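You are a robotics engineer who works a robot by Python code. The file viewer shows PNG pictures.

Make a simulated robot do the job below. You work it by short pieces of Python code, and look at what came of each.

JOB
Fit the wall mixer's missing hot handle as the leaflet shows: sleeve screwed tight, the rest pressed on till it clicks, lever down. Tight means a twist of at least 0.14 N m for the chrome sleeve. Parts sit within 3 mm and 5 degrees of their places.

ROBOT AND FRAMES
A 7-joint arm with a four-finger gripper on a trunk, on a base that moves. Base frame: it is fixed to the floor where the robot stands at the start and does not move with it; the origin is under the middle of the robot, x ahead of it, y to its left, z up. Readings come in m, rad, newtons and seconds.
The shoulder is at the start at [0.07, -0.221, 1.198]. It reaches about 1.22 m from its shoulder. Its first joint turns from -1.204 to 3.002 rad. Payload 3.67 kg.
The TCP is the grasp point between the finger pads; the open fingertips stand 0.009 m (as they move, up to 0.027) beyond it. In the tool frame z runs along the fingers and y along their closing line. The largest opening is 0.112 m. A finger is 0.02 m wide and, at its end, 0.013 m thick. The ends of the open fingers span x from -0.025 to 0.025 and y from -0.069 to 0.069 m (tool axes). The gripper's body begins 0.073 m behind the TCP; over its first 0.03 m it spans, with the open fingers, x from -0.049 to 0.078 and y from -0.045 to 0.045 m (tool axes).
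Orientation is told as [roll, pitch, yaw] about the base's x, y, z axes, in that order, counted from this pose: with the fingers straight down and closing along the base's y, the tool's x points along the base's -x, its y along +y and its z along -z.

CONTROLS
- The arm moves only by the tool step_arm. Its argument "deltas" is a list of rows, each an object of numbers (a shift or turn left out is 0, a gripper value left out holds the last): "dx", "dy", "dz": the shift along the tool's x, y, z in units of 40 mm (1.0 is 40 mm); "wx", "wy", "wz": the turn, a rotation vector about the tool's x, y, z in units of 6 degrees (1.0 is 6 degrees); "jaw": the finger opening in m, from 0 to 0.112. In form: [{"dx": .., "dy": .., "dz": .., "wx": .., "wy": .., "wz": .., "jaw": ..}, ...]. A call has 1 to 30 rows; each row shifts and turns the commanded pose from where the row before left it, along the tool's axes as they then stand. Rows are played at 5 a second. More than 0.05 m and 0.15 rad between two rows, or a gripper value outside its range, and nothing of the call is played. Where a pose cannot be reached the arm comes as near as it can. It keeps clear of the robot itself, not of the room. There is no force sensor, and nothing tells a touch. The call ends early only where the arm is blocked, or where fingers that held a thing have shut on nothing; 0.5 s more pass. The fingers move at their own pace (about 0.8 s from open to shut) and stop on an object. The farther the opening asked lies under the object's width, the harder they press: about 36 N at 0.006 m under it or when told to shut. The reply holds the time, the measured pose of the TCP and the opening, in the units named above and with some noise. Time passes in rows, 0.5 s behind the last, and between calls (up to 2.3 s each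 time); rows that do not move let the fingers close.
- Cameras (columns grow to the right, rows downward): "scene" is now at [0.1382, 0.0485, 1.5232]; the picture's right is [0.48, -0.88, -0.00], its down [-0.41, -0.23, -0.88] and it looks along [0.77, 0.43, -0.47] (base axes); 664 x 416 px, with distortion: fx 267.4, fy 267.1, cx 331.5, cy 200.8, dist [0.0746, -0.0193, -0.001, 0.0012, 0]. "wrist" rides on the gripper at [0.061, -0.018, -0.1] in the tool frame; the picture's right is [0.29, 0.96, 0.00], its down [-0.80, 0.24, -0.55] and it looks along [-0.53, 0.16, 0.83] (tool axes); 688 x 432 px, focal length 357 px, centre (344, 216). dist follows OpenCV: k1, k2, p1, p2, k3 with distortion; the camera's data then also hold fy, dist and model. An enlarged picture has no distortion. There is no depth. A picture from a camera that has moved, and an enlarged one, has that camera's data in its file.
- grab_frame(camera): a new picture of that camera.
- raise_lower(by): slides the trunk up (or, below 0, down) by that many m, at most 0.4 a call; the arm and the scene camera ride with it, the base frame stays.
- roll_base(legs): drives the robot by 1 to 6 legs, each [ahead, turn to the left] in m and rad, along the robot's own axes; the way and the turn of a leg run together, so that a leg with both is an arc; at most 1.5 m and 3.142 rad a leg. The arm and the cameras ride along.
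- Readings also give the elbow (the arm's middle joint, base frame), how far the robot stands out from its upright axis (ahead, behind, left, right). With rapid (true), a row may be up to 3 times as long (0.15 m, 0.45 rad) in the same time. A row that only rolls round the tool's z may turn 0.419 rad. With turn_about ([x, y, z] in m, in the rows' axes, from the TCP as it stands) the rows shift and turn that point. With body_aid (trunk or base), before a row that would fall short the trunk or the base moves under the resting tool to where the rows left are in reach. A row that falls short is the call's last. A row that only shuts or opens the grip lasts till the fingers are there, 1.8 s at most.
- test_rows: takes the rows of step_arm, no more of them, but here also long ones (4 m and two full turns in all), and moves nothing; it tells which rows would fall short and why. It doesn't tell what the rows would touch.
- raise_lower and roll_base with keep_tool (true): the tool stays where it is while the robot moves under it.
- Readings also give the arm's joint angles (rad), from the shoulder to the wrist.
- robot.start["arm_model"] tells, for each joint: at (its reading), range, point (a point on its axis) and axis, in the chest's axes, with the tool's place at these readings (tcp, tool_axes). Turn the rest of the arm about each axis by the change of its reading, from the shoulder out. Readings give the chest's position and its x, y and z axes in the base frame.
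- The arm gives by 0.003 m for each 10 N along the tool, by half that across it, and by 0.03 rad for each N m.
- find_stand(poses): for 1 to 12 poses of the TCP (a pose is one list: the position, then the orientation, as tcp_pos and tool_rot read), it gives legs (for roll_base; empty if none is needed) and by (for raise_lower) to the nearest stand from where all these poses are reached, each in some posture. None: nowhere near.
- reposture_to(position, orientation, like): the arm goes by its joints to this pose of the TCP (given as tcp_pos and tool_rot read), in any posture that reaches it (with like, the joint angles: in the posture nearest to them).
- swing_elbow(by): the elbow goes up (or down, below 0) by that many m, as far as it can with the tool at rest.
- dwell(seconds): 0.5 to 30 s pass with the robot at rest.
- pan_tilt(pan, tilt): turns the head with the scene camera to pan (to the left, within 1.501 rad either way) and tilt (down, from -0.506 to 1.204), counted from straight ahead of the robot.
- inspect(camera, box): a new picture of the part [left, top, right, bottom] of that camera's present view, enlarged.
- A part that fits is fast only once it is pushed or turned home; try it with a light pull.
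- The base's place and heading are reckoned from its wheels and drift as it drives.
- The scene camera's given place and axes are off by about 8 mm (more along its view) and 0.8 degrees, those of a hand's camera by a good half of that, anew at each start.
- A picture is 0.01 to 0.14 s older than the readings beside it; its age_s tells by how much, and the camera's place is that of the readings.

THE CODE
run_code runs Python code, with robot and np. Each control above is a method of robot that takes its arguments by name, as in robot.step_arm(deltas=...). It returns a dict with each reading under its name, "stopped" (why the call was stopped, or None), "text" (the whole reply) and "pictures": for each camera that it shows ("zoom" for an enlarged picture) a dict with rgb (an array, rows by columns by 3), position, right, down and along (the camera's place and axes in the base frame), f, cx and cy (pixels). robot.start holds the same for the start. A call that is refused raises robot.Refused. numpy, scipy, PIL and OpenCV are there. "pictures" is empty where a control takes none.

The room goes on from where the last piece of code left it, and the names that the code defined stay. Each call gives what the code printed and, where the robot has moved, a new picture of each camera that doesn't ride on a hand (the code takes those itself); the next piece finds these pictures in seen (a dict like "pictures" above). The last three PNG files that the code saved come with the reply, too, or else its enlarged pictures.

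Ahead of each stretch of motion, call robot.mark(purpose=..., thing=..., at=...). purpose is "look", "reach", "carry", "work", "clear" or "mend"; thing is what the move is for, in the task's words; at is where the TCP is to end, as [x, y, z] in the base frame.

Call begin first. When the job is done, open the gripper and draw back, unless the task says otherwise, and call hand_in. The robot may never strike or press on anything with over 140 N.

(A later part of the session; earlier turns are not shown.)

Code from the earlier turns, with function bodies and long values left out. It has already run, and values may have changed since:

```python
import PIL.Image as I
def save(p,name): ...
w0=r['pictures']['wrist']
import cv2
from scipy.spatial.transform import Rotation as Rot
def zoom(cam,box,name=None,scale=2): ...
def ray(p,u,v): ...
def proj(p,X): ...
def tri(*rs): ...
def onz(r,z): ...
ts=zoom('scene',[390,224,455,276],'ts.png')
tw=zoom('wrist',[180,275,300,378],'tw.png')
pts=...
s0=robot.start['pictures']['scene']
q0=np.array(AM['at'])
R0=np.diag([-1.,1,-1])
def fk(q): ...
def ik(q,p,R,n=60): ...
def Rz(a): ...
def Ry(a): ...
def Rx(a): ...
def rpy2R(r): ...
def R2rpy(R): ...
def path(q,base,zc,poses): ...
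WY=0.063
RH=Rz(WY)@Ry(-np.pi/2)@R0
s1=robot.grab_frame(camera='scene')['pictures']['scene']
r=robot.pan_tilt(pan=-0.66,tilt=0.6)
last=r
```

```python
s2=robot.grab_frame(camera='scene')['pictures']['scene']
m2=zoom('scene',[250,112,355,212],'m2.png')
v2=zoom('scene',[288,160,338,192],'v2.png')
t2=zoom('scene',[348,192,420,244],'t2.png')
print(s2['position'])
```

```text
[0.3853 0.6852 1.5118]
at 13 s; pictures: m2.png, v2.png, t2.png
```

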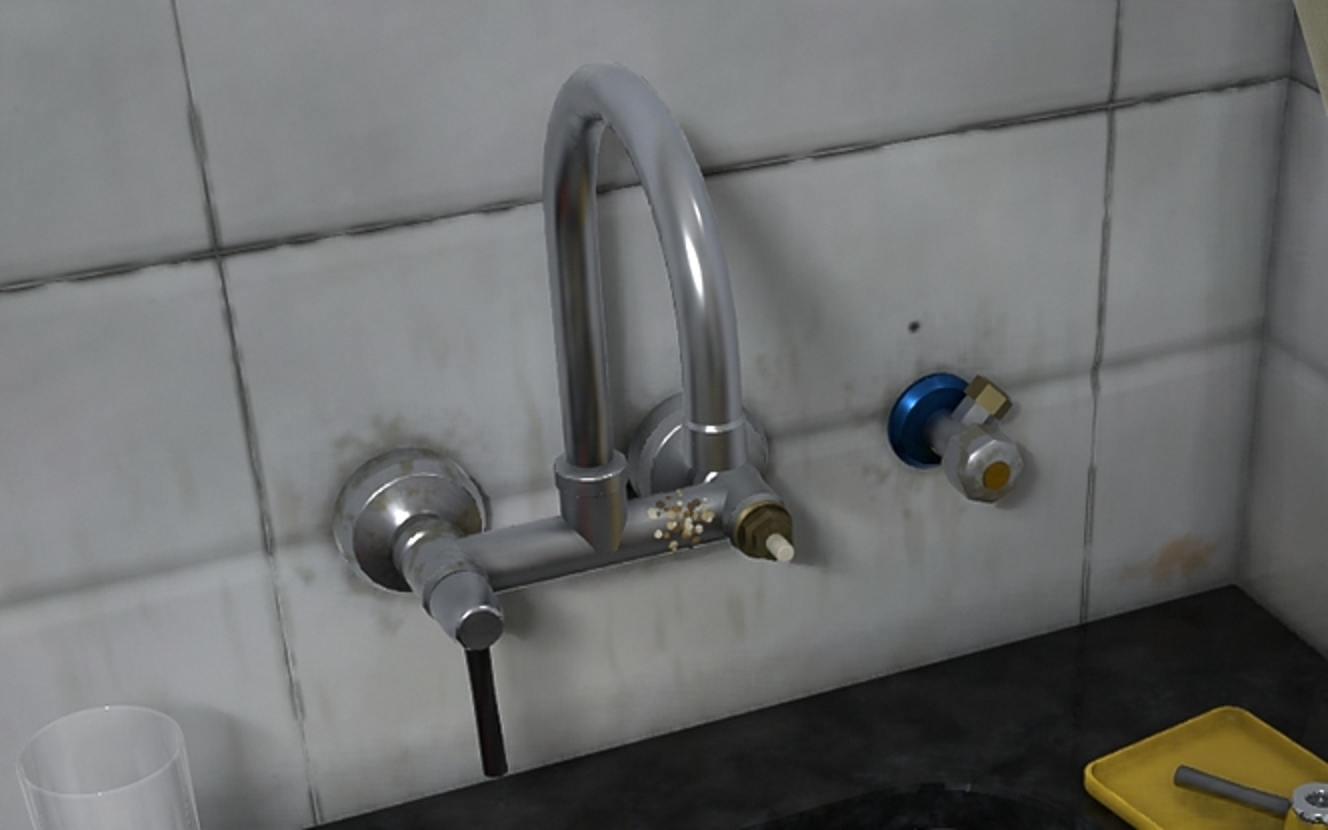

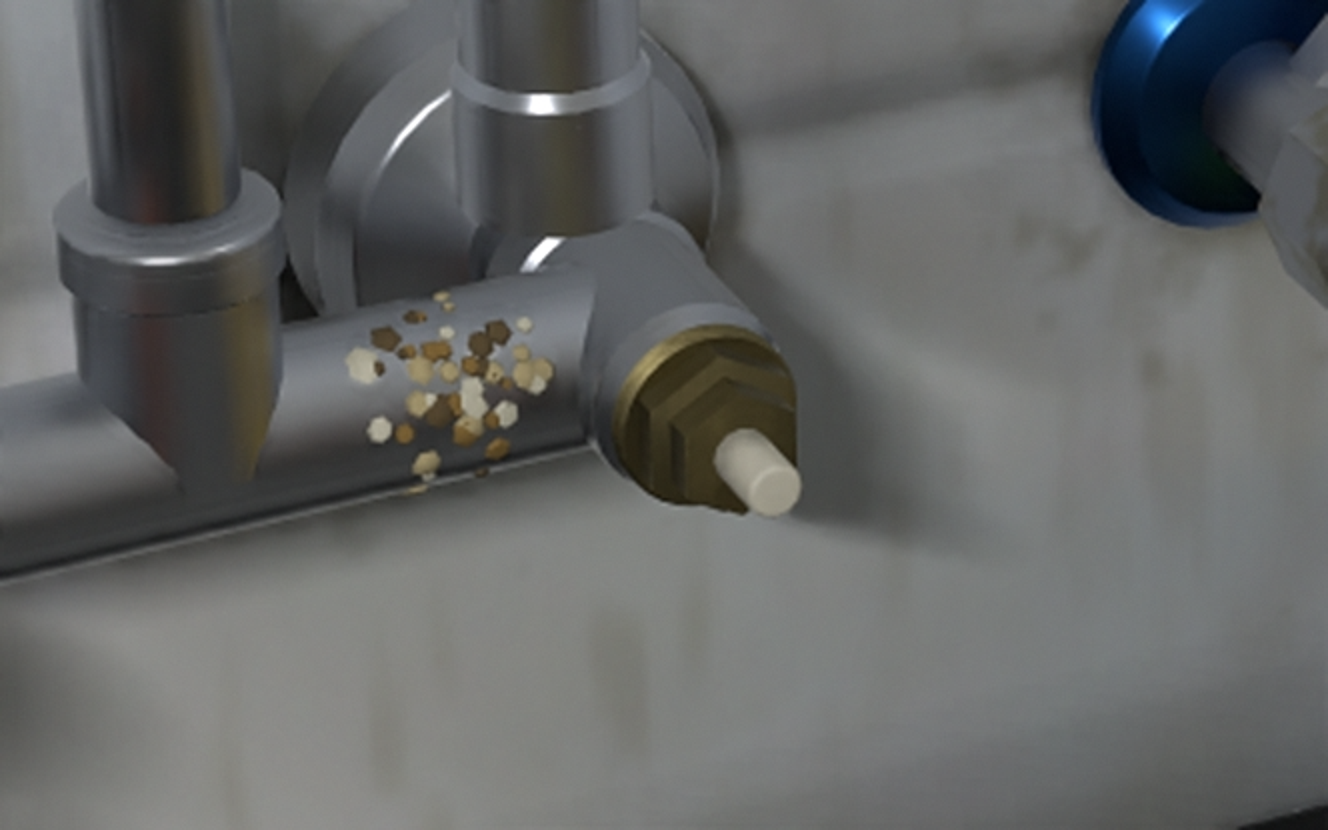

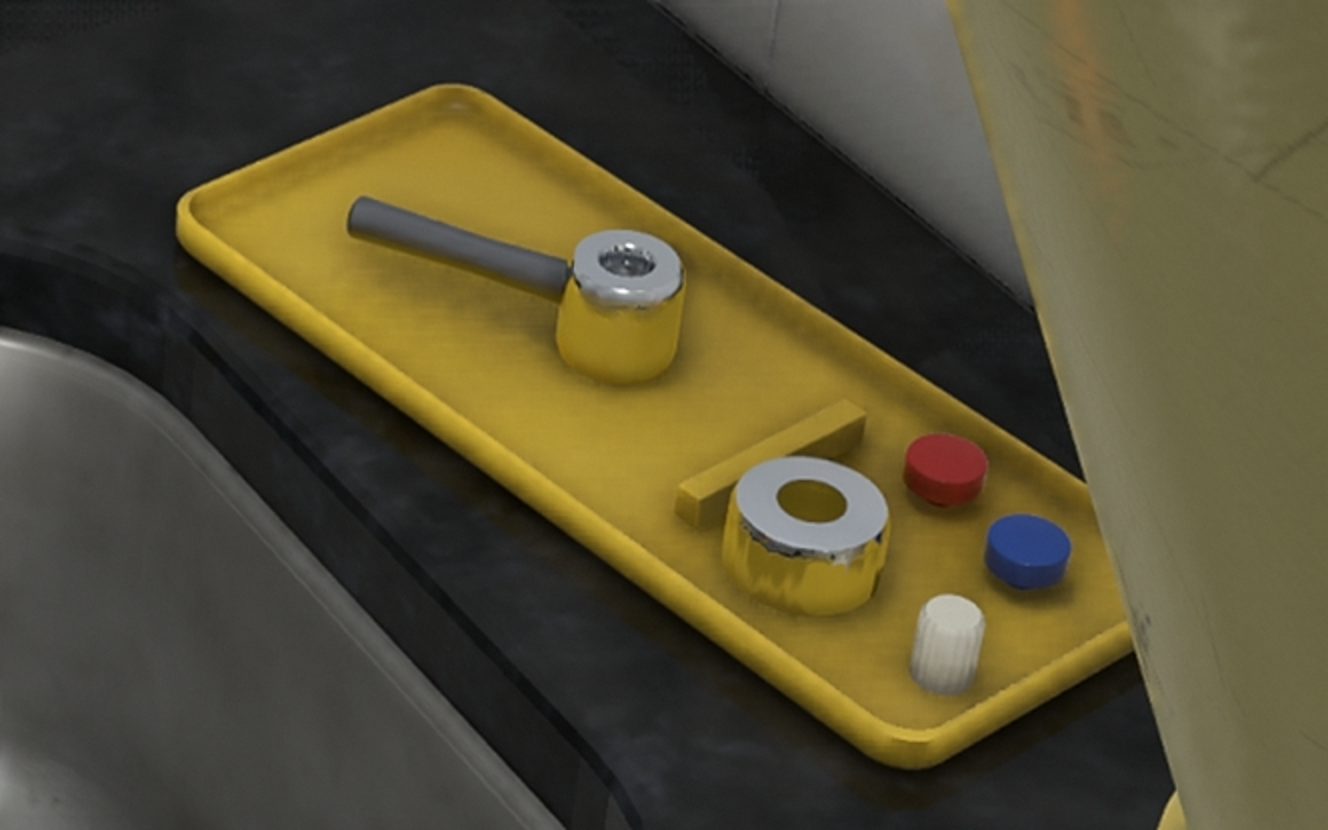

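```python
p2={'sleeve':(812,501),'ins':(951,612),'red':(946,457),'blue':(1028,539),'hub':(627,259),'lever':(356,215)}
for k,c in p2.items():
    a,b=pts[k]
    X,e=tri(ray(ts,a[0]/2,a[1]/2),ray(t2,c[0]/2,c[1]/2))
    X2,e2=tri(ray(tw,b[0]/2,b[1]/2),ray(t2,c[0]/2,c[1]/2))
    print(k,X,np.round(e,4),X2,np.round(e2,4))
print('spindle',tri(ray(s0,381.8,188.5),ray(v2,775/2,489/2)))
print('dot',tri(ray(s0,395+(450-332)/5.93,185+(154-207.5)/5.93),ray(m2,914/2,326/2)))
print('corner',tri(ray(s0,1366/3,672/3),ray(m2,1235/2,585/2)))
a=onz(ray(m2,1235/2,585/2),0.815);b=onz(ray(m2,320/2,825/2),0.815);print(a,b,np.arctan2(-(b-a)[0],(b-a)[1]))
w1=robot.grab_frame(camera='wrist')['pictures']['wrist'];save(w1,'w1.png')
```

```text
sleeve [1.0145 0.1618 0.8672] [0.0031 0.0031] [1.0099 0.1666 0.8762] [0.0001 0.0001]
ins [0.9688 0.1546 0.8662] [0.0032 0.0032] [0.9664 0.1579 0.8733] [0.0002 0.0002]
red [1.0242 0.1154 0.8588] [0.003 0.003] [1.0205 0.1197 0.8669] [0.0001 0.0001]
blue [0.9905 0.116  0.8589] [0.003 0.003] [0.9879 0.1195 0.8657] [0.0002 0.0002]
hub [1.1054 0.1573 0.876 ] [0.0031 0.0031] [1.0985 0.1632 0.8871] [0.0007 0.0007]
lever [1.1634 0.2022 0.8654] [0.0024 0.0024] [1.1525 0.2094 0.8795] [0.0017 0.0017]
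spindle (array([1.2227, 0.3841, 1.0027]), [0.00197991154739108, 0.001979911547391502])
dot (array([1.3386, 0.27  , 1.0456]), [0.0029577612596866066, 0.00295776125968684])
corner (array([1.3476, 0.0603, 0.8423]), [0.0022337123351324943, 0.002233712335132782])
[1.3908 0.0326 0.815 ] [1.3653 0.5957 0.815 ] 0.04534671742358522
at 13 s; pictures: w1.png
```

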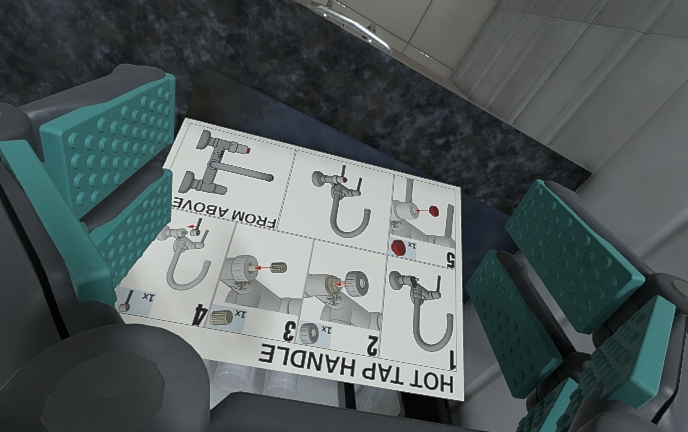

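```python
def rectify(p,quad_w,W,H):
    # quad in w1 pixel coords -> p pixel coords
    q=np.array([[(u-344)/w1['f']*p['f']+p['cx'],(v-216)/w1['f']*p['f']+p['cy']] for u,v in quad_w],np.float32)
    return cv2.getPerspectiveTransform(q,np.array([[0,0],[W,0],[W,H],[0,H]],np.float32))
za=zoom('wrist',[165,120,300,205]);zb=zoom('wrist',[205,240,385,350]);zc_=zoom('wrist',[300,160,460,260])
for n,z in zip('abc',(za,zb,zc_)):
    I.fromarray(z['rgb'][::-1,::-1]).resize((1376,864),I.BICUBIC).save(f'z{n}.png')
```

```text
at 13 s; pictures: za.png, zb.png, zc.png
```

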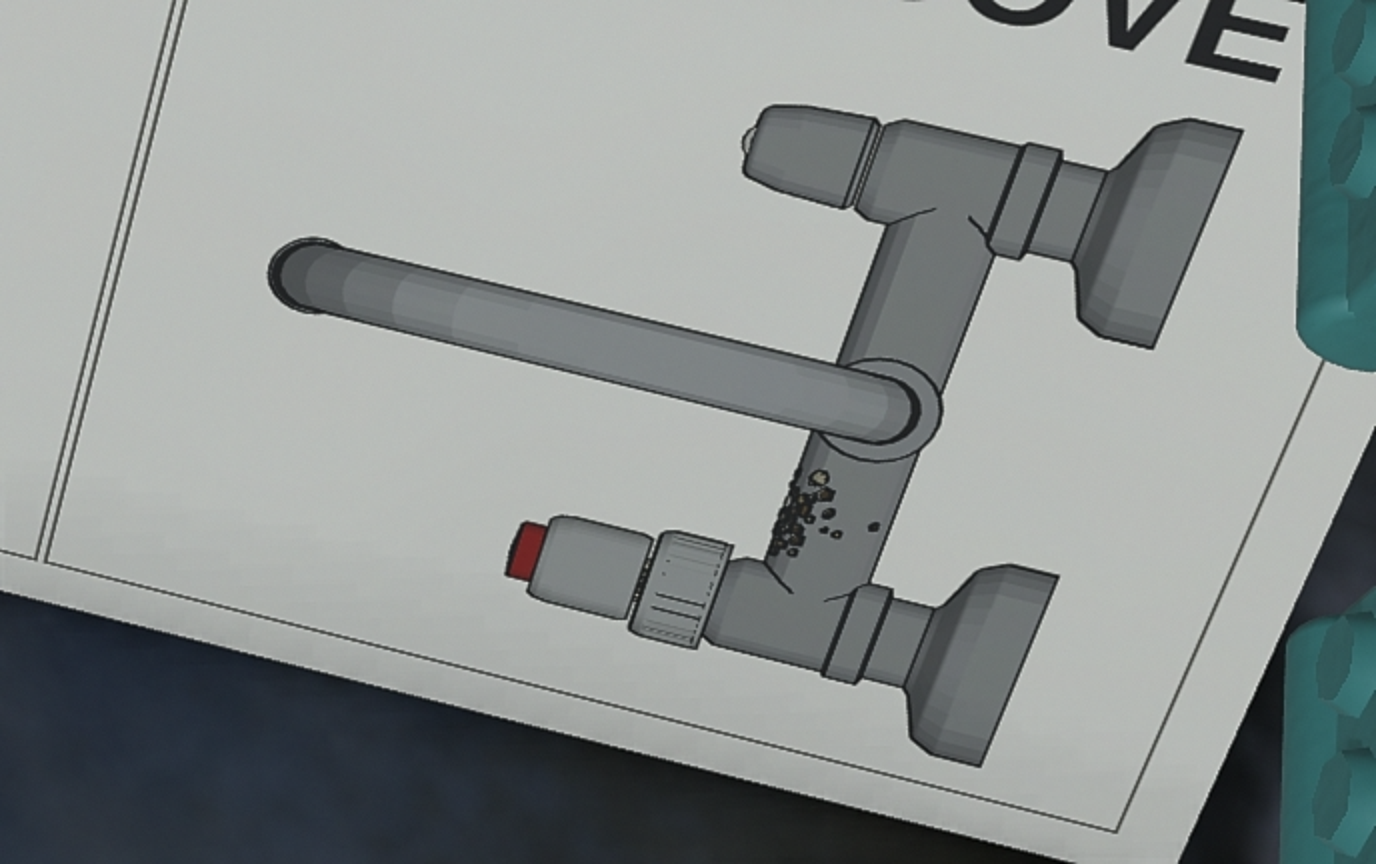

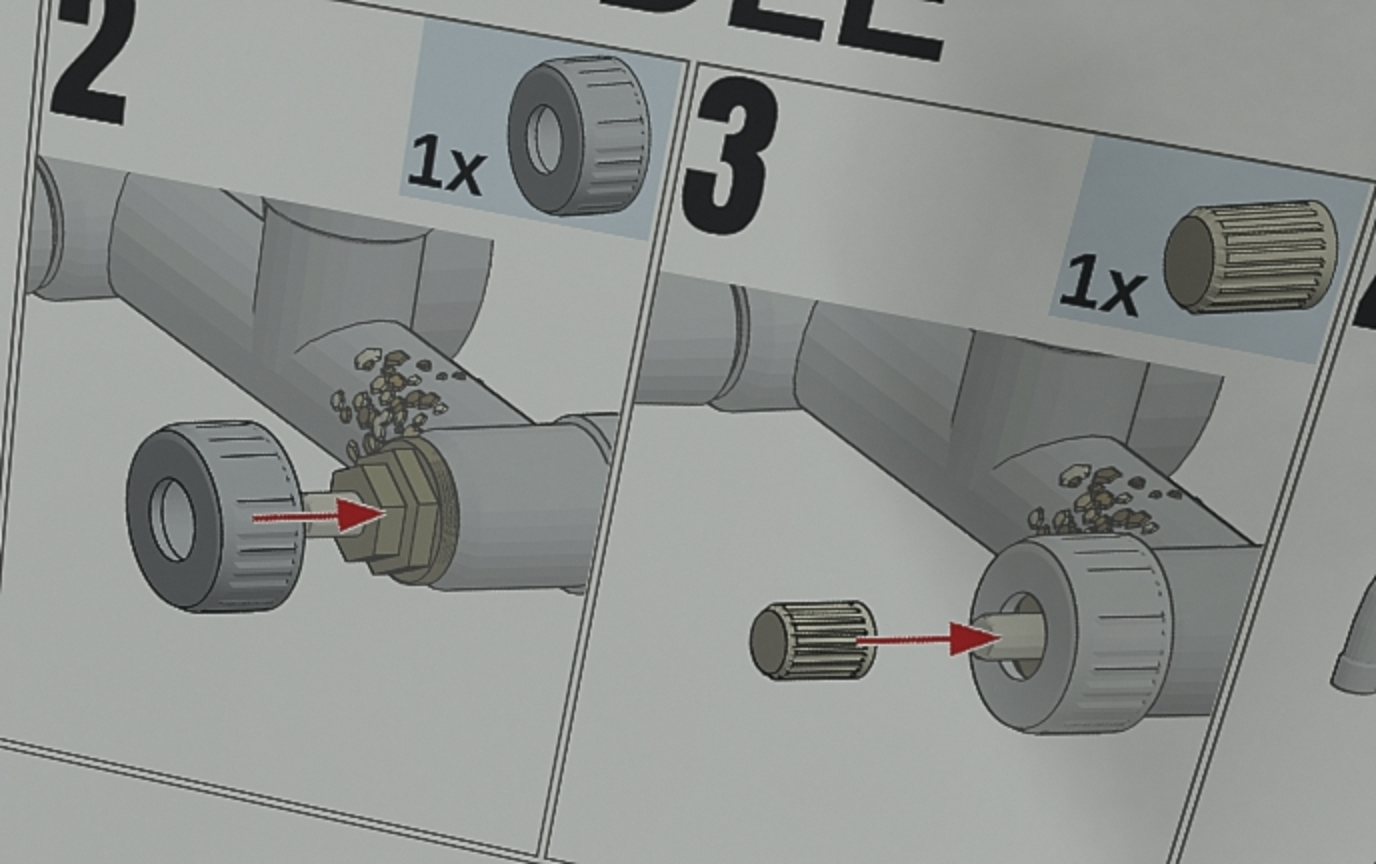

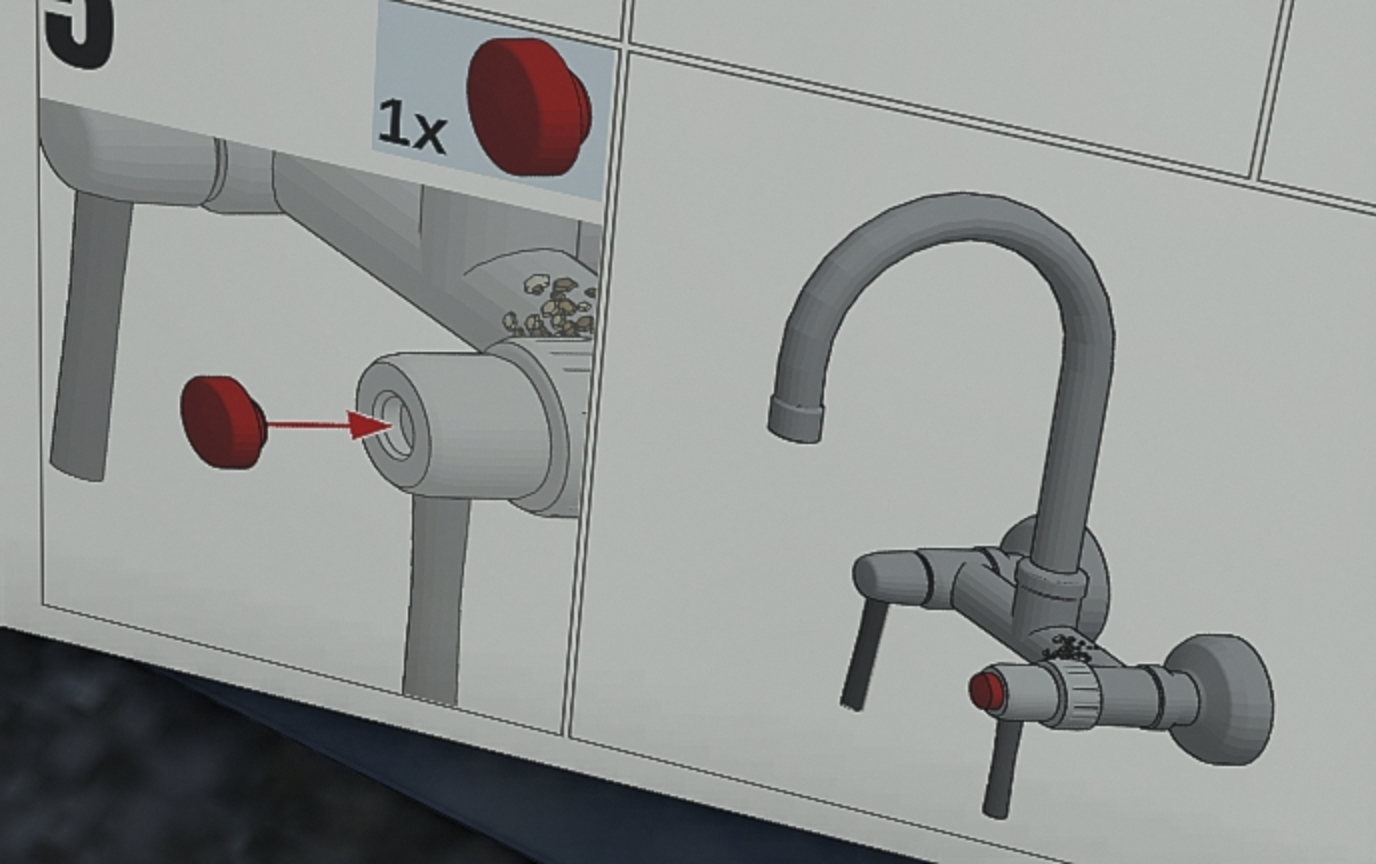

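```python
fL=zoom('wrist',[20,60,200,290],'fL.png')
fR=zoom('wrist',[455,170,660,410],'fR.png')
print(fL['f'],fR['f'])
print(last['tcp_pos'],last['tool_rot'])
Rt=rpy2R(last['tool_rot'])
print(Rt.T@(w1['position']-np.array(last['tcp_pos'])),Rt.T@w1['right'],Rt.T@w1['down'],Rt.T@w1['along'])
Rt=rpy2R(robot.start['tool_rot'])
print(Rt.T@(w0['position']-np.array(robot.start['tcp_pos'])),Rt.T@w0['right'],Rt.T@w0['down'],Rt.T@w0['along'])
```

```text
670.7 642.8
[0.6719, 1.0413, 1.2475] [0.0, -0.001, 0.255]
[ 0.0622 -0.0182 -0.1006] [ 0.2864  0.958  -0.0015] [-0.7976  0.2375 -0.5544] [-0.5308  0.16    0.8322]
[ 0.0625 -0.0181 -0.1   ] [0.2882 0.9575 0.0006] [-0.7971  0.2402 -0.5542] [-0.5308  0.1591  0.8324]
at 13 s; pictures: fL.png, fR.png
```

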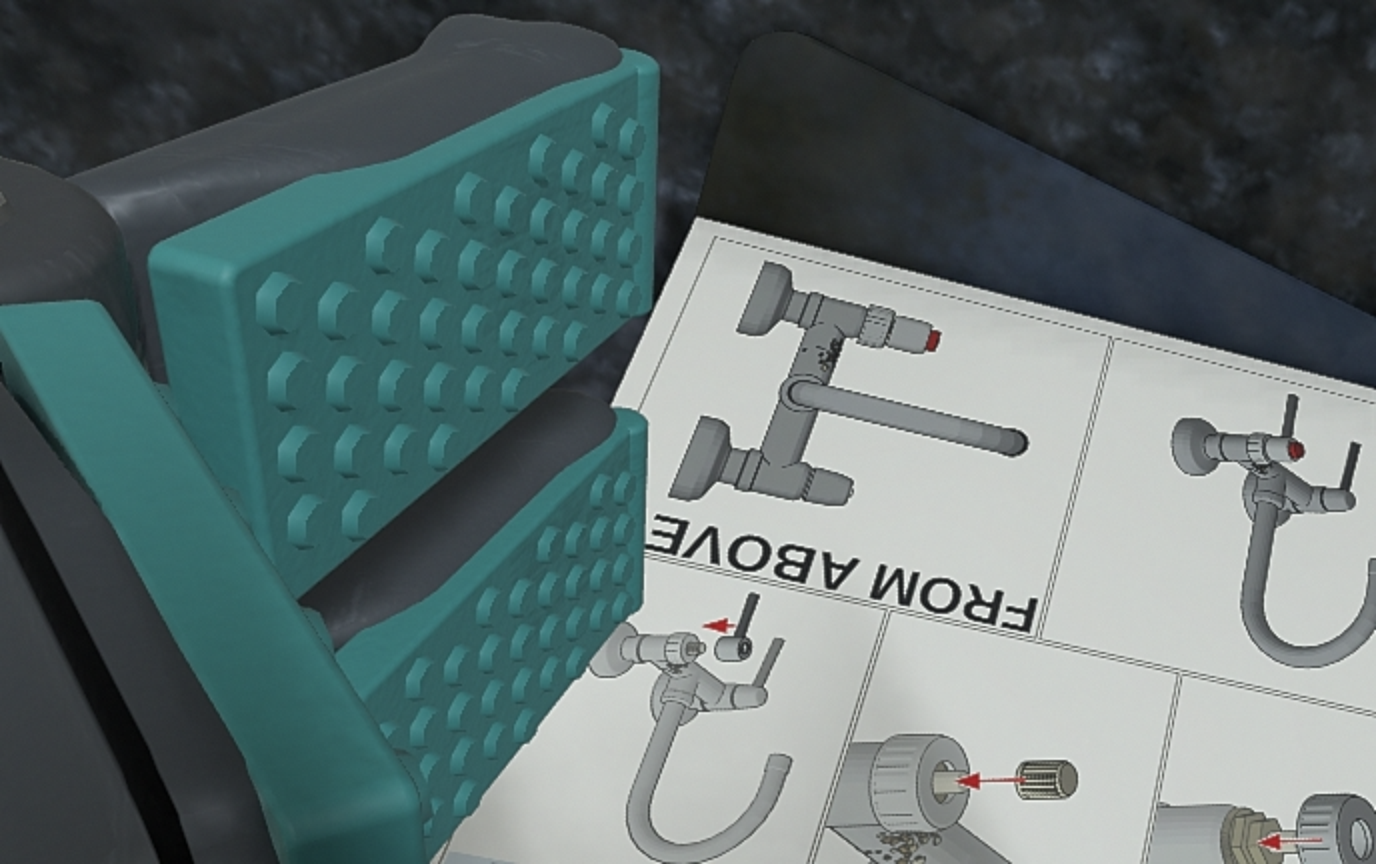

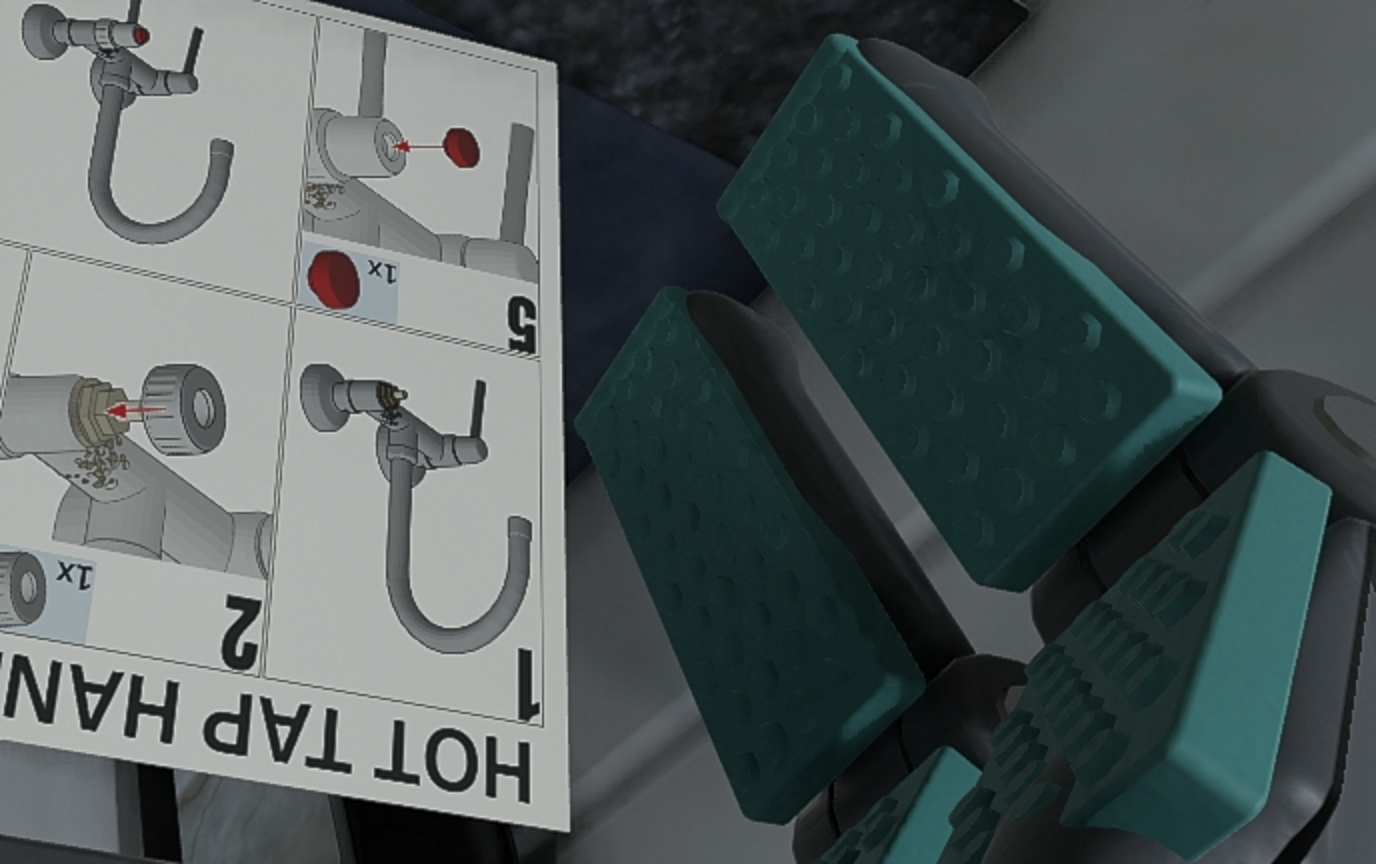

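```python
from scipy.optimize import least_squares
Rc_nom=np.array([[0.2873,0.9578,0],[-0.7973,0.2392,-0.5542],[-0.5308,0.1592,0.8324]]).T
U,_,Vt=np.linalg.svd(Rc_nom);Rc_nom=U@Vt
tc_nom=np.array([0.0615,-0.0184,-0.1002])
obs=[(fL,660,60,1,1,-1,0),(fL,653,312,1,0,-1,0),(fL,232,268,1,1,-1,1),(fL,648,419,-1,0,-1,0),(fL,643,606,-1,1,-1,0),
(fR,832,30,1,1,1,0),(fR,716,210,1,0,1,0),(fR,1177,381,1,1,1,1),(fR,978,584,1,0,1,1),(fR,665,284,-1,0,1,0),(fR,574,426,-1,1,1,0),(fR,746,818,-1,1,1,1),(fR,885,682,-1,0,1,1)]
def projT(p,X,Rc,tc):
    d=(np.asarray(X)-tc)@Rc
    return np.stack([p['cx']+p['f']*d[...,0]/d[...,2],p['cy']+p['f']*d[...,1]/d[...,2]],-1)
def res(v):
    Rc=Rot.from_rotvec(v[:3]).as_matrix()@Rc_nom;tc=tc_nom+v[3:6];out=[]
    for p,u,w,sx,outer,sy,base in obs:
        X=[sx*(v[7] if outer else v[6]),sy*(0.056+base*v[9]),0.009-base*v[8]]
        out+=list(projT(p,X,Rc,tc)-np.array([u,w])/2)
    return np.array(out)
s=least_squares(res,[0,0,0,0,0,0,0.005,0.025,0.04,0]);print(s.x,np.round(s.fun,1))
```

```text
[ 0.0085  0.0054  0.0099 -0.0029  0.0013  0.0069  0.0052  0.0249  0.0443
  0.0014] [-0.3  0.7 -0.4 -1.7 -0.1  0.5  0.6  0.5  0.4 -0.3 -0.4  1.6  0.3 -1.1
  1.5 -0.9 -1.1  1.1 -0.6  2.   0.3 -1.  -1.3  1.7  1.  -3. ]
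at 13 s; pictures: none, as the robot has not moved
```

```python
from scipy.interpolate import CubicSpline,PchipInterpolator
from scipy.spatial.transform import Slerp
from scipy.ndimage import gaussian_filter1d
S={'p':np.array([0.6717,1.0415,1.2475]),'R':rpy2R([0,0,0.255]),'jaw':0.112}
LOG=[]
def rows_from(poses,p,R,jaws=None):
    rows=[]
    for i,(pn,Rn) in enumerate(poses):
        d=R.T@(pn-p)/0.04;w=Rot.from_matrix(R.T@Rn).as_rotvec()/np.radians(6)
        row=dict(zip(('dx','dy','dz','wx','wy','wz'),map(float,np.r_[d,w])))
        if jaws is not None and jaws[i] is not None:row['jaw']=float(jaws[i])
        rows.append(row);p,R=pn,Rn
    return rows
def plan(wps,v=0.04,w=0.12,blend=0.06,nmin=2):
    ps=np.array([S['p']]+[np.array(a,float) for a,_ in wps]);Rs=Rot.from_matrix([S['R']]+[b for _,b in wps])
    c=[max(np.linalg.norm(ps[i+1]-ps[i])/v,(Rs[i].inv()*Rs[i+1]).magnitude()/w,1e-6) for i in range(len(wps))]
    t=np.r_[0,np.cumsum(c)];N=400;tt=np.linspace(0,t[-1],N)
    P=np.stack([np.interp(tt,t,ps[:,k]) for k in range(3)],1);Q=Slerp(t,Rs)(np.clip(tt,0,t[-1])).as_quat()
    for i in range(1,N):
        if Q[i]@Q[i-1]<0:Q[i]*=-1
    A=np.c_[P,Q]
    if len(wps)>1 and blend>0:
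        B=np.r_[2*A[0]-A[:0:-1],A,2*A[-1]-A[-2::-1]];A=gaussian_filter1d(B,blend*N,axis=0)[N-1:2*N-1]
    n=max(nmin,int(np.ceil(t[-1]))+(2 if t[-1]>2 else 0))
    sp=np.minimum(1,np.minimum(np.arange(1,n+1),np.arange(n,0,-1))/3.)
    s=np.cumsum(sp)/sp.sum()*t[-1]
    A=np.stack([np.interp(s,tt,A[:,k]) for k in range(7)],1)
    return [(a[:3],Rot.from_quat(a[3:]).as_matrix()) for a in A]
def report(r):
    global last
    last=r
    pm=np.array(r['tcp_pos']);Rm=rpy2R(r['tool_rot'])
    ep=S['R'].T@(pm-S['p'])*1000;er=Rot.from_matrix(S['R'].T@Rm).as_rotvec()*1000
    print('t',r['t'],'stopped',r['stopped'],'tcp',pm,'rot',r['tool_rot'],'grip',r['grip_width'])
    print('  meas-cmd (tool axes) mm',np.round(ep,1),'mrad',np.round(er,1),'q',r['joint angles'],'elbow',r['elbow'],'chest z',r['chest position'][2])
    extra=[l for l in r['text'].split('\n') if not l.startswith(('t:','tcp_pos','tool_rot','grip_w','joint a','elbow','trunk','robot x','stands','chest','head'))]
    if extra:print('  ',extra)
    LOG.append((S['p'].copy(),S['R'].copy(),r))
def play(poses,jaws=None):
    for k in range(0,len(poses),30):
        ch=poses[k:k+30]
        rows=rows_from(ch,S['p'],S['R'],None if jaws is None else jaws[k:k+30])
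        r=robot.step_arm(deltas=rows)
        S['p'],S['R']=ch[-1][0].copy(),ch[-1][1].copy()
        report(r)
        if r['stopped']:raise RuntimeError(r['text'])
    return r
def go(wps,jaw=None,jaw_at=0,test=False,**kw):
    poses=plan(wps,**kw);jaws=[None]*len(poses)
    if jaw is not None:jaws[min(len(poses)-1,int(jaw_at*len(poses)))]=jaw
    if test:
        sub=poses if len(poses)<=30 else poses[(len(poses)-1)%2::2]
        print(len(poses),'rows:',robot.test_rows(deltas=rows_from(sub,S['p'],S['R']))['text']);return poses
    return play(poses,jaws)
def grip(j):
    r=robot.step_arm(deltas=[{'jaw':float(j)}]);report(r);return r
def mark(purpose,thing,at):robot.mark(purpose=purpose,thing=thing,at=[float(a) for a in at])
Rs_=Rz(0.2)@R0
go([((0.90,0.42,1.13),Rs_),((1.01,0.17,0.98),Rs_)],test=True)
mark('reach','chrome sleeve',(1.012,0.164,0.88))
go([((0.90,0.42,1.13),Rz(0.0)@R0)],v=0.045)
wa=robot.grab_frame(camera='wrist')['pictures']['wrist'];wa['rd']=last;save(wa,'wa.png')
```

```text
27 rows: every row is in reach
t 18.0 stopped None tcp [0.9    0.4182 1.1305] rot [-0.001, 0.005, 0.0] grip 0.112
  meas-cmd (tool axes) mm [ 0.  -1.8 -0.5] mrad [ 1.  5. -0.] q [2.957, 1.121, 0.262, 2.105, -1.157, -1.4, 0.852] elbow [0.5649, 0.086, 1.4236] chest z 1.1968
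   ["joints allow a turn about the tool's z of: [2.094, -3.84]"]
at 18 s; pictures: scene, wa.png
```

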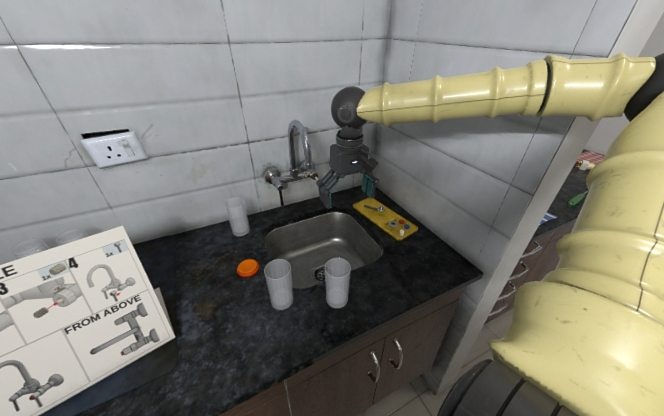

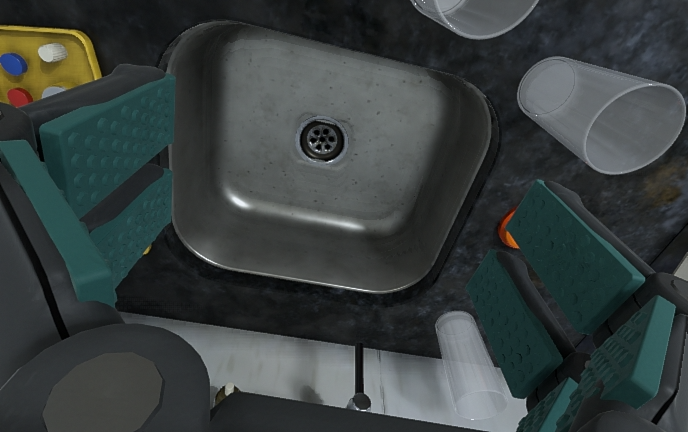

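```python
BASE=(0.2464,0.7108,0.2548)
path(q0,BASE,1.198,[((0.90,0.42,1.13),R0),((1.01,0.165,0.88),Rs_)])
def swing(q,dz):
    p,R,pts,_=fk(q);z=pts[3][2]+dz
    for _ in range(400):
        pc,Rc,pts,axs=fk(q)
        if abs(pts[3][2]-z)<0.003:break
        J=np.vstack([np.cross(axs,pc-pts).T,axs.T]);n=np.linalg.svd(J)[2][-1]
        if (fk(q+n*0.01)[2][3][2]-pts[3][2])*(z-pts[3][2])<0:n=-n
        q,_=ik(q+n*0.01,p,R)
    return q
qa=np.array(last['joint angles'])
for dz in (0,0.15,0.22,0.27):
    q=swing(qa,dz);print(dz,np.round(q,2))
    path(q,BASE,1.198,[((0.90,0.42,1.13),R0),((1.01,0.165,0.88),Rs_),((1.01,0.165,0.95),Rs_),((1.15,0.38,1.0),RH),((1.22,0.385,1.0),RH)])
```

```text
[ 2.97  0.66 -0.1   2.11 -0.8  -0.98  0.56] err 0.029 elbow [0.55 0.23 1.59]
[ 2.63  1.06 -0.17  1.64 -1.05 -0.87  0.03] err 0.000 elbow [0.63 0.11 1.4 ]
0 [ 2.96  1.12  0.26  2.1  -1.16 -1.4   0.85]
[ 2.96  1.12  0.26  2.11 -1.16 -1.4   0.85] err 0.000 elbow [0.56 0.08 1.42]
[ 2.65  1.37  0.13  1.64 -1.41 -1.19  0.16] err 0.000 elbow [0.58 0.04 1.28]
[ 2.85  1.39  0.08  1.66 -1.42 -1.34  0.16] err 0.000 elbow [0.56 0.03 1.28]
[ 2.97  2.57  0.24  2.03 -2.86 -0.64  0.39] err 0.198 elbow [0.4  0.22 0.77]
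[ 2.97  2.54  0.18  1.93 -2.86 -0.63  0.41] err 0.295 elbow [0.41 0.21 0.77]
0.15 [ 2.97  1.1   0.24  2.1  -1.15 -1.38  0.84]
[ 2.97  1.11  0.24  2.11 -1.15 -1.38  0.85] err 0.000 elbow [0.56 0.09 1.43]
[ 2.65  1.37  0.12  1.64 -1.41 -1.19  0.16] err 0.000 elbow [0.58 0.04 1.28]
[ 2.85  1.39  0.07  1.66 -1.41 -1.33  0.16] err 0.000 elbow [0.56 0.04 1.28]
[ 0.64  1.4   2.19  2.07 -2.86 -0.87  1.83] err 0.248 elbow [0.58 0.05 1.12]
[ 0.34  1.15  2.57  1.91 -2.86 -0.72  1.45] err 0.266 elbow [0.59 0.09 0.99]
0.22 [ 2.97  1.1   0.24  2.1  -1.15 -1.38  0.84]
[ 2.97  1.11  0.24  2.11 -1.15 -1.38  0.85] err 0.000 elbow [0.56 0.09 1.43]
[ 2.65  1.37  0.12  1.64 -1.41 -1.19  0.16] err 0.000 elbow [0.58 0.04 1.28]
[ 2.85  1.39  0.07  1.66 -1.41 -1.33  0.16] err 0.000 elbow [0.56 0.04 1.28]
[ 0.64  1.4   2.19  2.07 -2.86 -0.87  1.83] err 0.248 elbow [0.58 0.05 1.12]
[ 0.34  1.15  2.57  1.91 -2.86 -0.72  1.45] err 0.266 elbow [0.59 0.09 0.99]
0.27 [ 2.97  1.1   0.24  2.1  -1.15 -1.38  0.84]
[ 2.97  1.11  0.24  2.11 -1.15 -1.38  0.85] err 0.000 elbow [0.56 0.09 1.43]
[ 2.65  1.37  0.12  1.64 -1.41 -1.19  0.16] err 0.000 elbow [0.58 0.04 1.28]
[ 2.85  1.39  0.07  1.66 -1.41 -1.33  0.16] err 0.000 elbow [0.56 0.04 1.28]
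[ 0.64  1.4   2.19  2.07 -2.86 -0.87  1.83] err 0.248 elbow [0.58 0.05 1.12]
[ 0.34  1.15  2.57  1.91 -2.86 -0.72  1.45] err 0.266 elbow [0.59 0.09 0.99]
at 18 s; pictures: none, as the robot has not moved
```

```python
Rb=Rz(BASE[2]);tb=np.array([BASE[0],BASE[1],1.198])
def fkw(q):
    p,R,pts,_=fk(q);return Rb@p+tb,Rb@R,pts@Rb.T+tb
def ikw(q,p,R):return ik(np.array(q,float),Rb.T@(np.array(p)-tb),Rb.T@R,200)
def clear_part(q):
    pts=fkw(q)[2];seg=np.r_[np.linspace(pts[1],pts[3],20),np.linspace(pts[3],pts[5],20)]
    d=(seg[:,:2]-[0.68,0.025])@Rz(WY)[:2,:2]
    return np.min(np.where(d[:,0]>0,d[:,1],np.hypot(d[:,0],np.maximum(d[:,1],0))))
tgt=(0.985,0.225,1.01);Rt=Rz(0.1)@R0
for seed in ([2.5,0.6,-0.5,1.8,-0.5,-0.7,0],[2.5,0.4,-0.7,1.8,-0.2,-0.7,0],[2.6,0.8,-0.4,1.8,-0.7,-0.7,0]):
    q,e=ikw(seed,tgt,Rt);print(np.round(q,2),e,fkw(q)[2][3])
    for s in(0,.25,.5,.75,1):
        qq=qa+(q-qa)*s;p,R,pts=fkw(qq);print('   ',p,np.round(R2rpy(R),2),round(clear_part(qq),3))
    path(q,BASE,1.198,[((1.01,0.165,0.88),Rs_),((1.01,0.165,0.95),Rs_),((1.15,0.38,1.0),RH),((1.22,0.385,1.0),RH)])
```

```text
[ 2.73  0.62 -0.43  1.8  -0.5  -0.74 -0.14] 5.135425282124888e-06 [0.6382 0.2574 1.5639]
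    [0.899  0.4207 1.1322] [-0.  0.  0.] 0.126
    [0.9129 0.4039 1.0786] [0.07 0.12 0.07] 0.136
    [0.9318 0.3661 1.0363] [0.11 0.14 0.1 ] 0.158
    [0.9563 0.3059 1.0105] [0.1  0.1  0.09] 0.19
    [0.985 0.225 1.01 ] [ 0.  -0.   0.1] 0.18
[ 2.51  0.79 -0.36  1.64 -0.57 -0.65 -0.27] err 0.000 elbow [0.7  0.21 1.46]
[ 2.63  0.75 -0.4   1.66 -0.56 -0.74 -0.28] err 0.000 elbow [0.67 0.21 1.5 ]
[ 2.32  0.75 -0.1   1.98 -0.45  1.24 -0.29] err 0.000 elbow [0.75 0.24 1.43]
[ 2.24  0.71 -0.02  1.81 -0.42  1.14 -0.25] err 0.000 elbow [0.78 0.27 1.41]
[ 2.67  0.52 -0.49  1.8  -0.28 -0.7  -0.31] 5.185303588748322e-08 [0.6599 0.305  1.5775]
    [0.899  0.4207 1.1322] [-0.  0.  0.] 0.126
    [0.9054 0.4088 1.0723] [0.09 0.16 0.09] 0.14
    [0.9214 0.373  1.0273] [0.15 0.19 0.11] 0.17
    [0.9487 0.3108 1.0027] [0.13 0.13 0.1 ] 0.218
    [0.985 0.225 1.01 ] [-0.  -0.   0.1] 0.18
[ 2.46  0.7  -0.42  1.64 -0.35 -0.6  -0.43] err 0.000 elbow [0.72 0.25 1.48]
[ 2.57  0.66 -0.47  1.66 -0.35 -0.69 -0.44] err 0.000 elbow [0.69 0.26 1.52]
[ 2.33  0.93  0.03  1.98 -0.5   1.15 -0.47] err 0.000 elbow [0.72 0.17 1.39]
[ 2.23  0.87  0.12  1.81 -0.47  1.07 -0.42] err 0.000 elbow [0.75 0.21 1.38]
[ 2.78  0.71 -0.38  1.8  -0.66 -0.8  -0.02] 5.46612551409281e-07 [0.6208 0.2184 1.5464]
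    [0.899  0.4207 1.1322] [-0.  0.  0.] 0.126
    [0.918  0.3997 1.0838] [0.05 0.09 0.06] 0.133
    [0.9389 0.3603 1.0438] [0.09 0.11 0.08] 0.147
    [0.9616 0.3016 1.017 ] [0.07 0.07 0.09] 0.169
    [0.985 0.225 1.01 ] [-0.  -0.   0.1] 0.18
[ 2.55  0.87 -0.3   1.64 -0.74 -0.71 -0.16] err 0.000 elbow [0.68 0.18 1.45]
[ 2.68  0.83 -0.35  1.66 -0.72 -0.8  -0.17] err 0.000 elbow [0.65 0.18 1.49]
[ 2.3   0.61 -0.19  1.98 -0.41  1.31 -0.15] err 0.000 elbow [0.77 0.3  1.45]
[ 2.23  0.59 -0.13  1.81 -0.38  1.2  -0.11] err 0.000 elbow [0.79 0.32 1.43]
at 18 s; pictures: none, as the robot has not moved
```

```python
def wz(box,name=None):
    p=zoom('wrist',box,name);p['rd']=last;p['cmd']=(S['p'].copy(),S['R'].copy());return p
def wf(name=None):
    p=robot.grab_frame(camera='wrist')['pictures']['wrist'];p['rd']=last;p['cmd']=(S['p'].copy(),S['R'].copy())
    if name:I.fromarray(p['rgb']).resize((1376,864),I.BICUBIC).save(name)
    return p
wa_t=wz([0,20,140,108],'wat.png');wa_s=wz([170,360,285,432],'was.png');wa_d=wz([265,104,380,176])
mark('reach','chrome sleeve',(1.012,0.164,0.88))
r=robot.reposture_to(position=list(tgt),orientation=[0,0,0.1],like=[2.67,0.52,-0.49,1.8,-0.28,-0.7,-0.31])
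S['p']=np.array(tgt);S['R']=Rt;report(r)
wb=wf('wb.png')
```

```text
t 21.0 stopped None tcp [0.9862 0.2252 1.0123] rot [0.003, 0.003, 0.099] grip 0.112
  meas-cmd (tool axes) mm [-1.2  0.1 -2.3] mrad [-3.  3.  1.] q [2.674, 0.517, -0.499, 1.799, -0.269, -0.696, -0.321] elbow [0.6608, 0.3073, 1.5791] chest z 1.1987
at 21 s; pictures: scene, wat.png, was.png, wb.png
```

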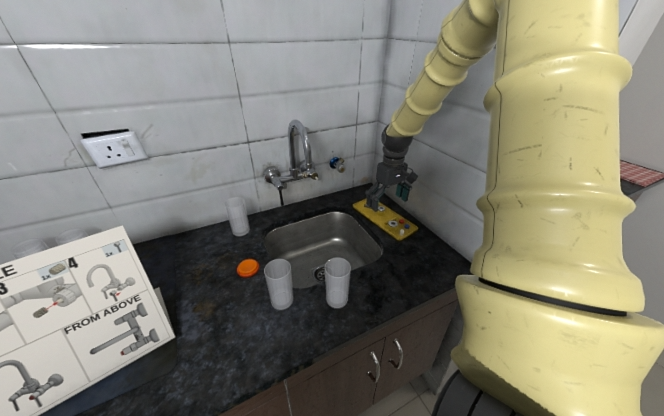

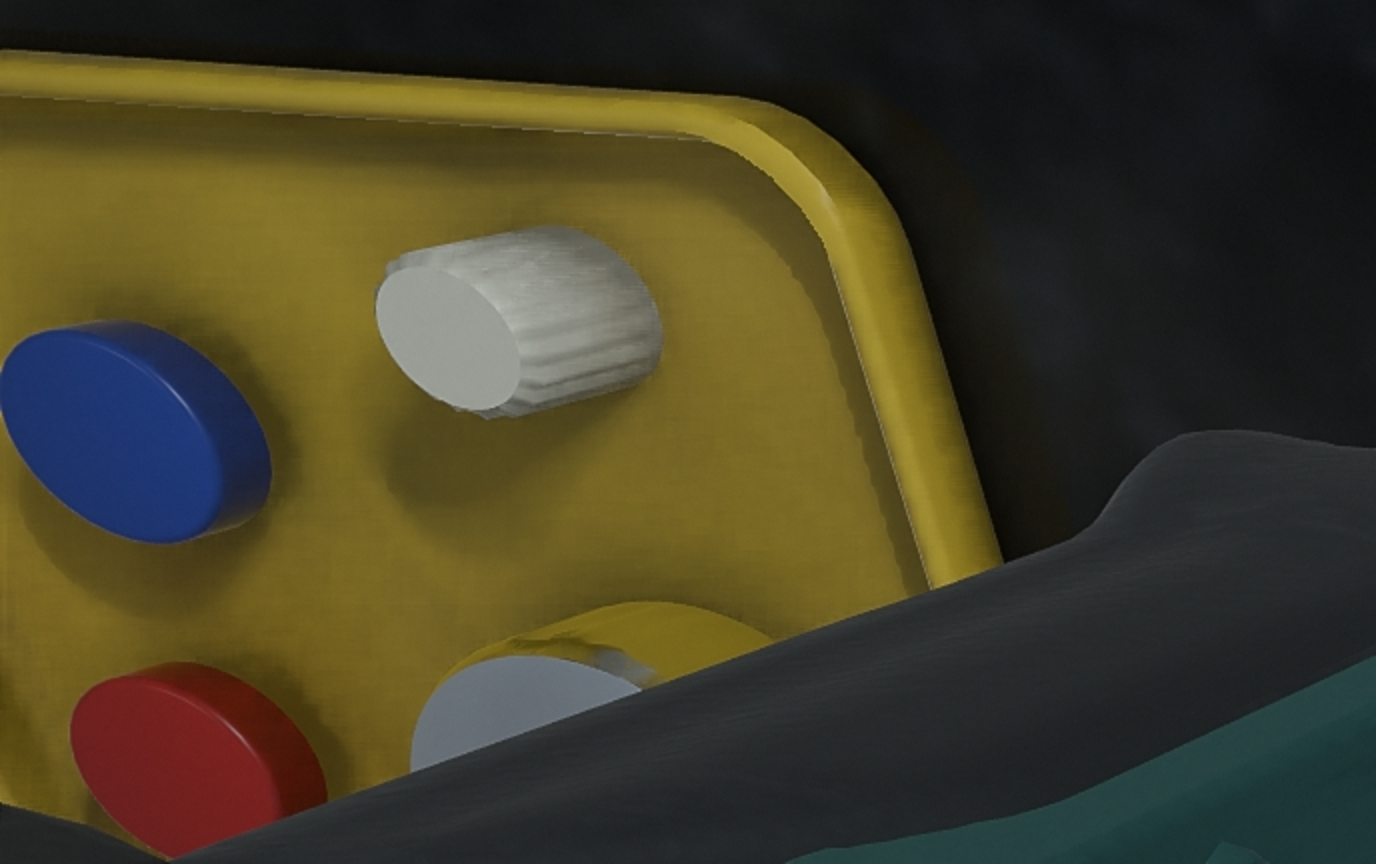

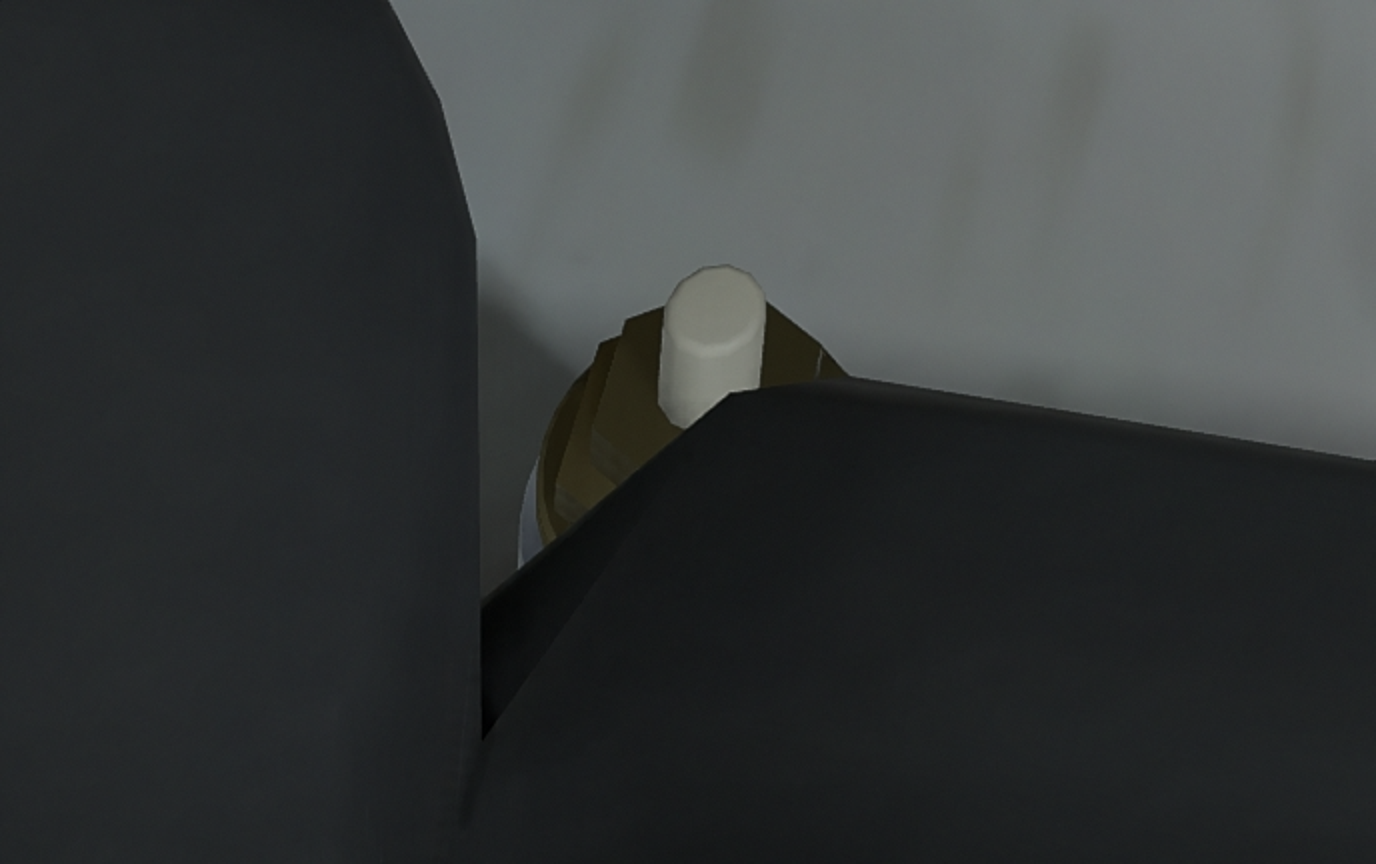

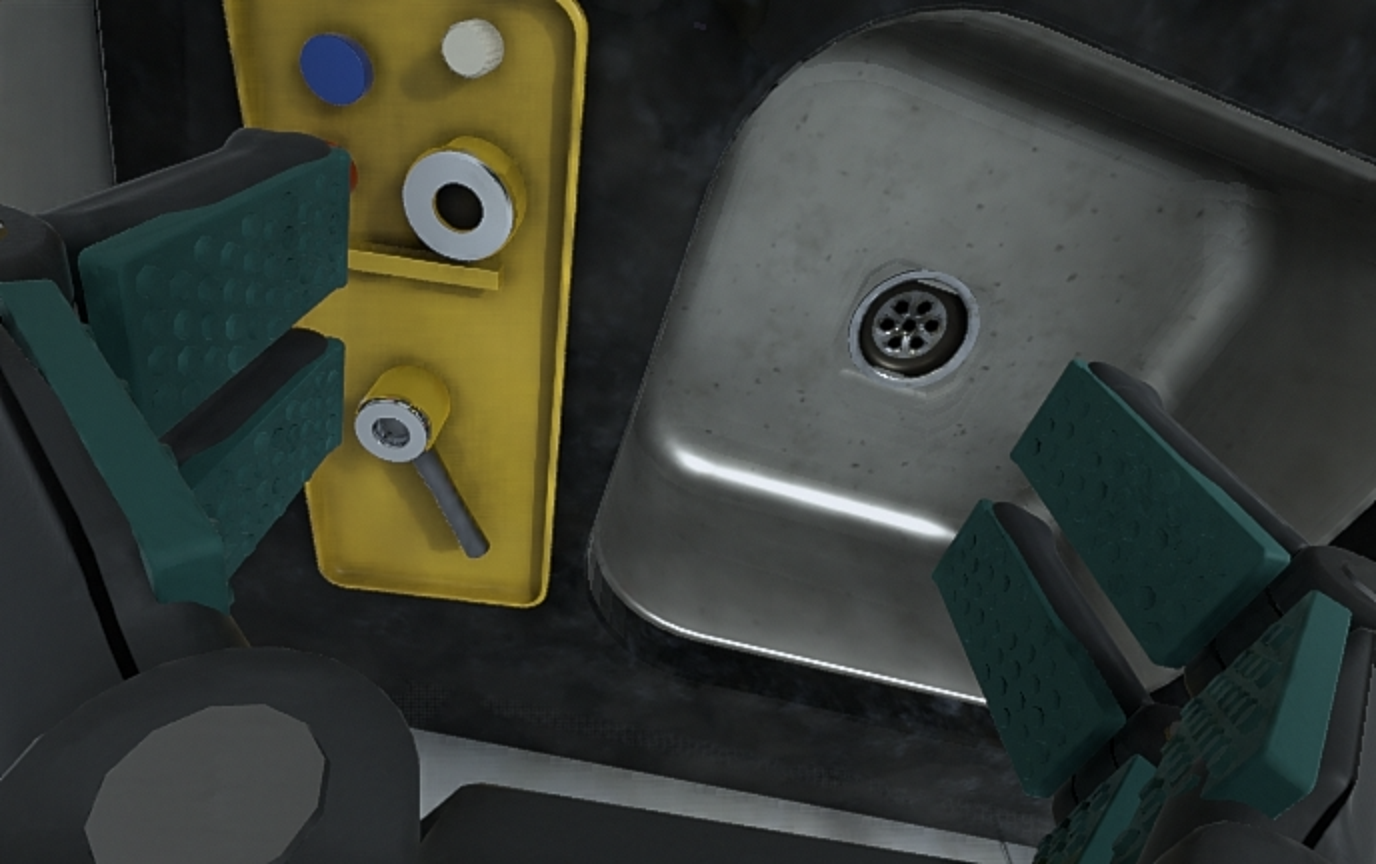

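```python
wb_t=wz([130,0,300,150],'wbt.png');wb_h=wz([160,175,280,285],'wbh.png');wb_d=wz([400,126,515,198])
I.fromarray(np.r_[wa_d['rgb'],wb_d['rgb']]).save('d.png')
def toolpose(p):
    Rcam=np.array([p['right'],p['down'],p['along']]).T;U,_,Vt=np.linalg.svd(Rcam);Rcam=U@Vt
    R=Rcam@Rc_nom.T;return p['position']-R@tc_nom,R
for p in (wa,wb):
    a,R=toolpose(p);print(a,R2rpy(R),p['rd']['tcp_pos'],p['rd']['tool_rot'],fkw(np.array(p['rd']['joint angles']))[0],R2rpy(fkw(np.array(p['rd']['joint angles']))[1]))
```

```text
[0.8999 0.4198 1.1319] [-0.0012  0.005   0.0007] [0.9, 0.4182, 1.1305] [-0.001, 0.005, 0.0] [0.899  0.4207 1.1322] [-0.001   0.0032  0.0018]
[0.9847 0.2246 1.0092] [0.0012 0.0032 0.1003] [0.9862, 0.2252, 1.0123] [0.003, 0.003, 0.099] [0.9848 0.2258 1.0126] [ 0.0007 -0.0014  0.1001]
at 21 s; pictures: wbt.png, wbh.png, d.png
```

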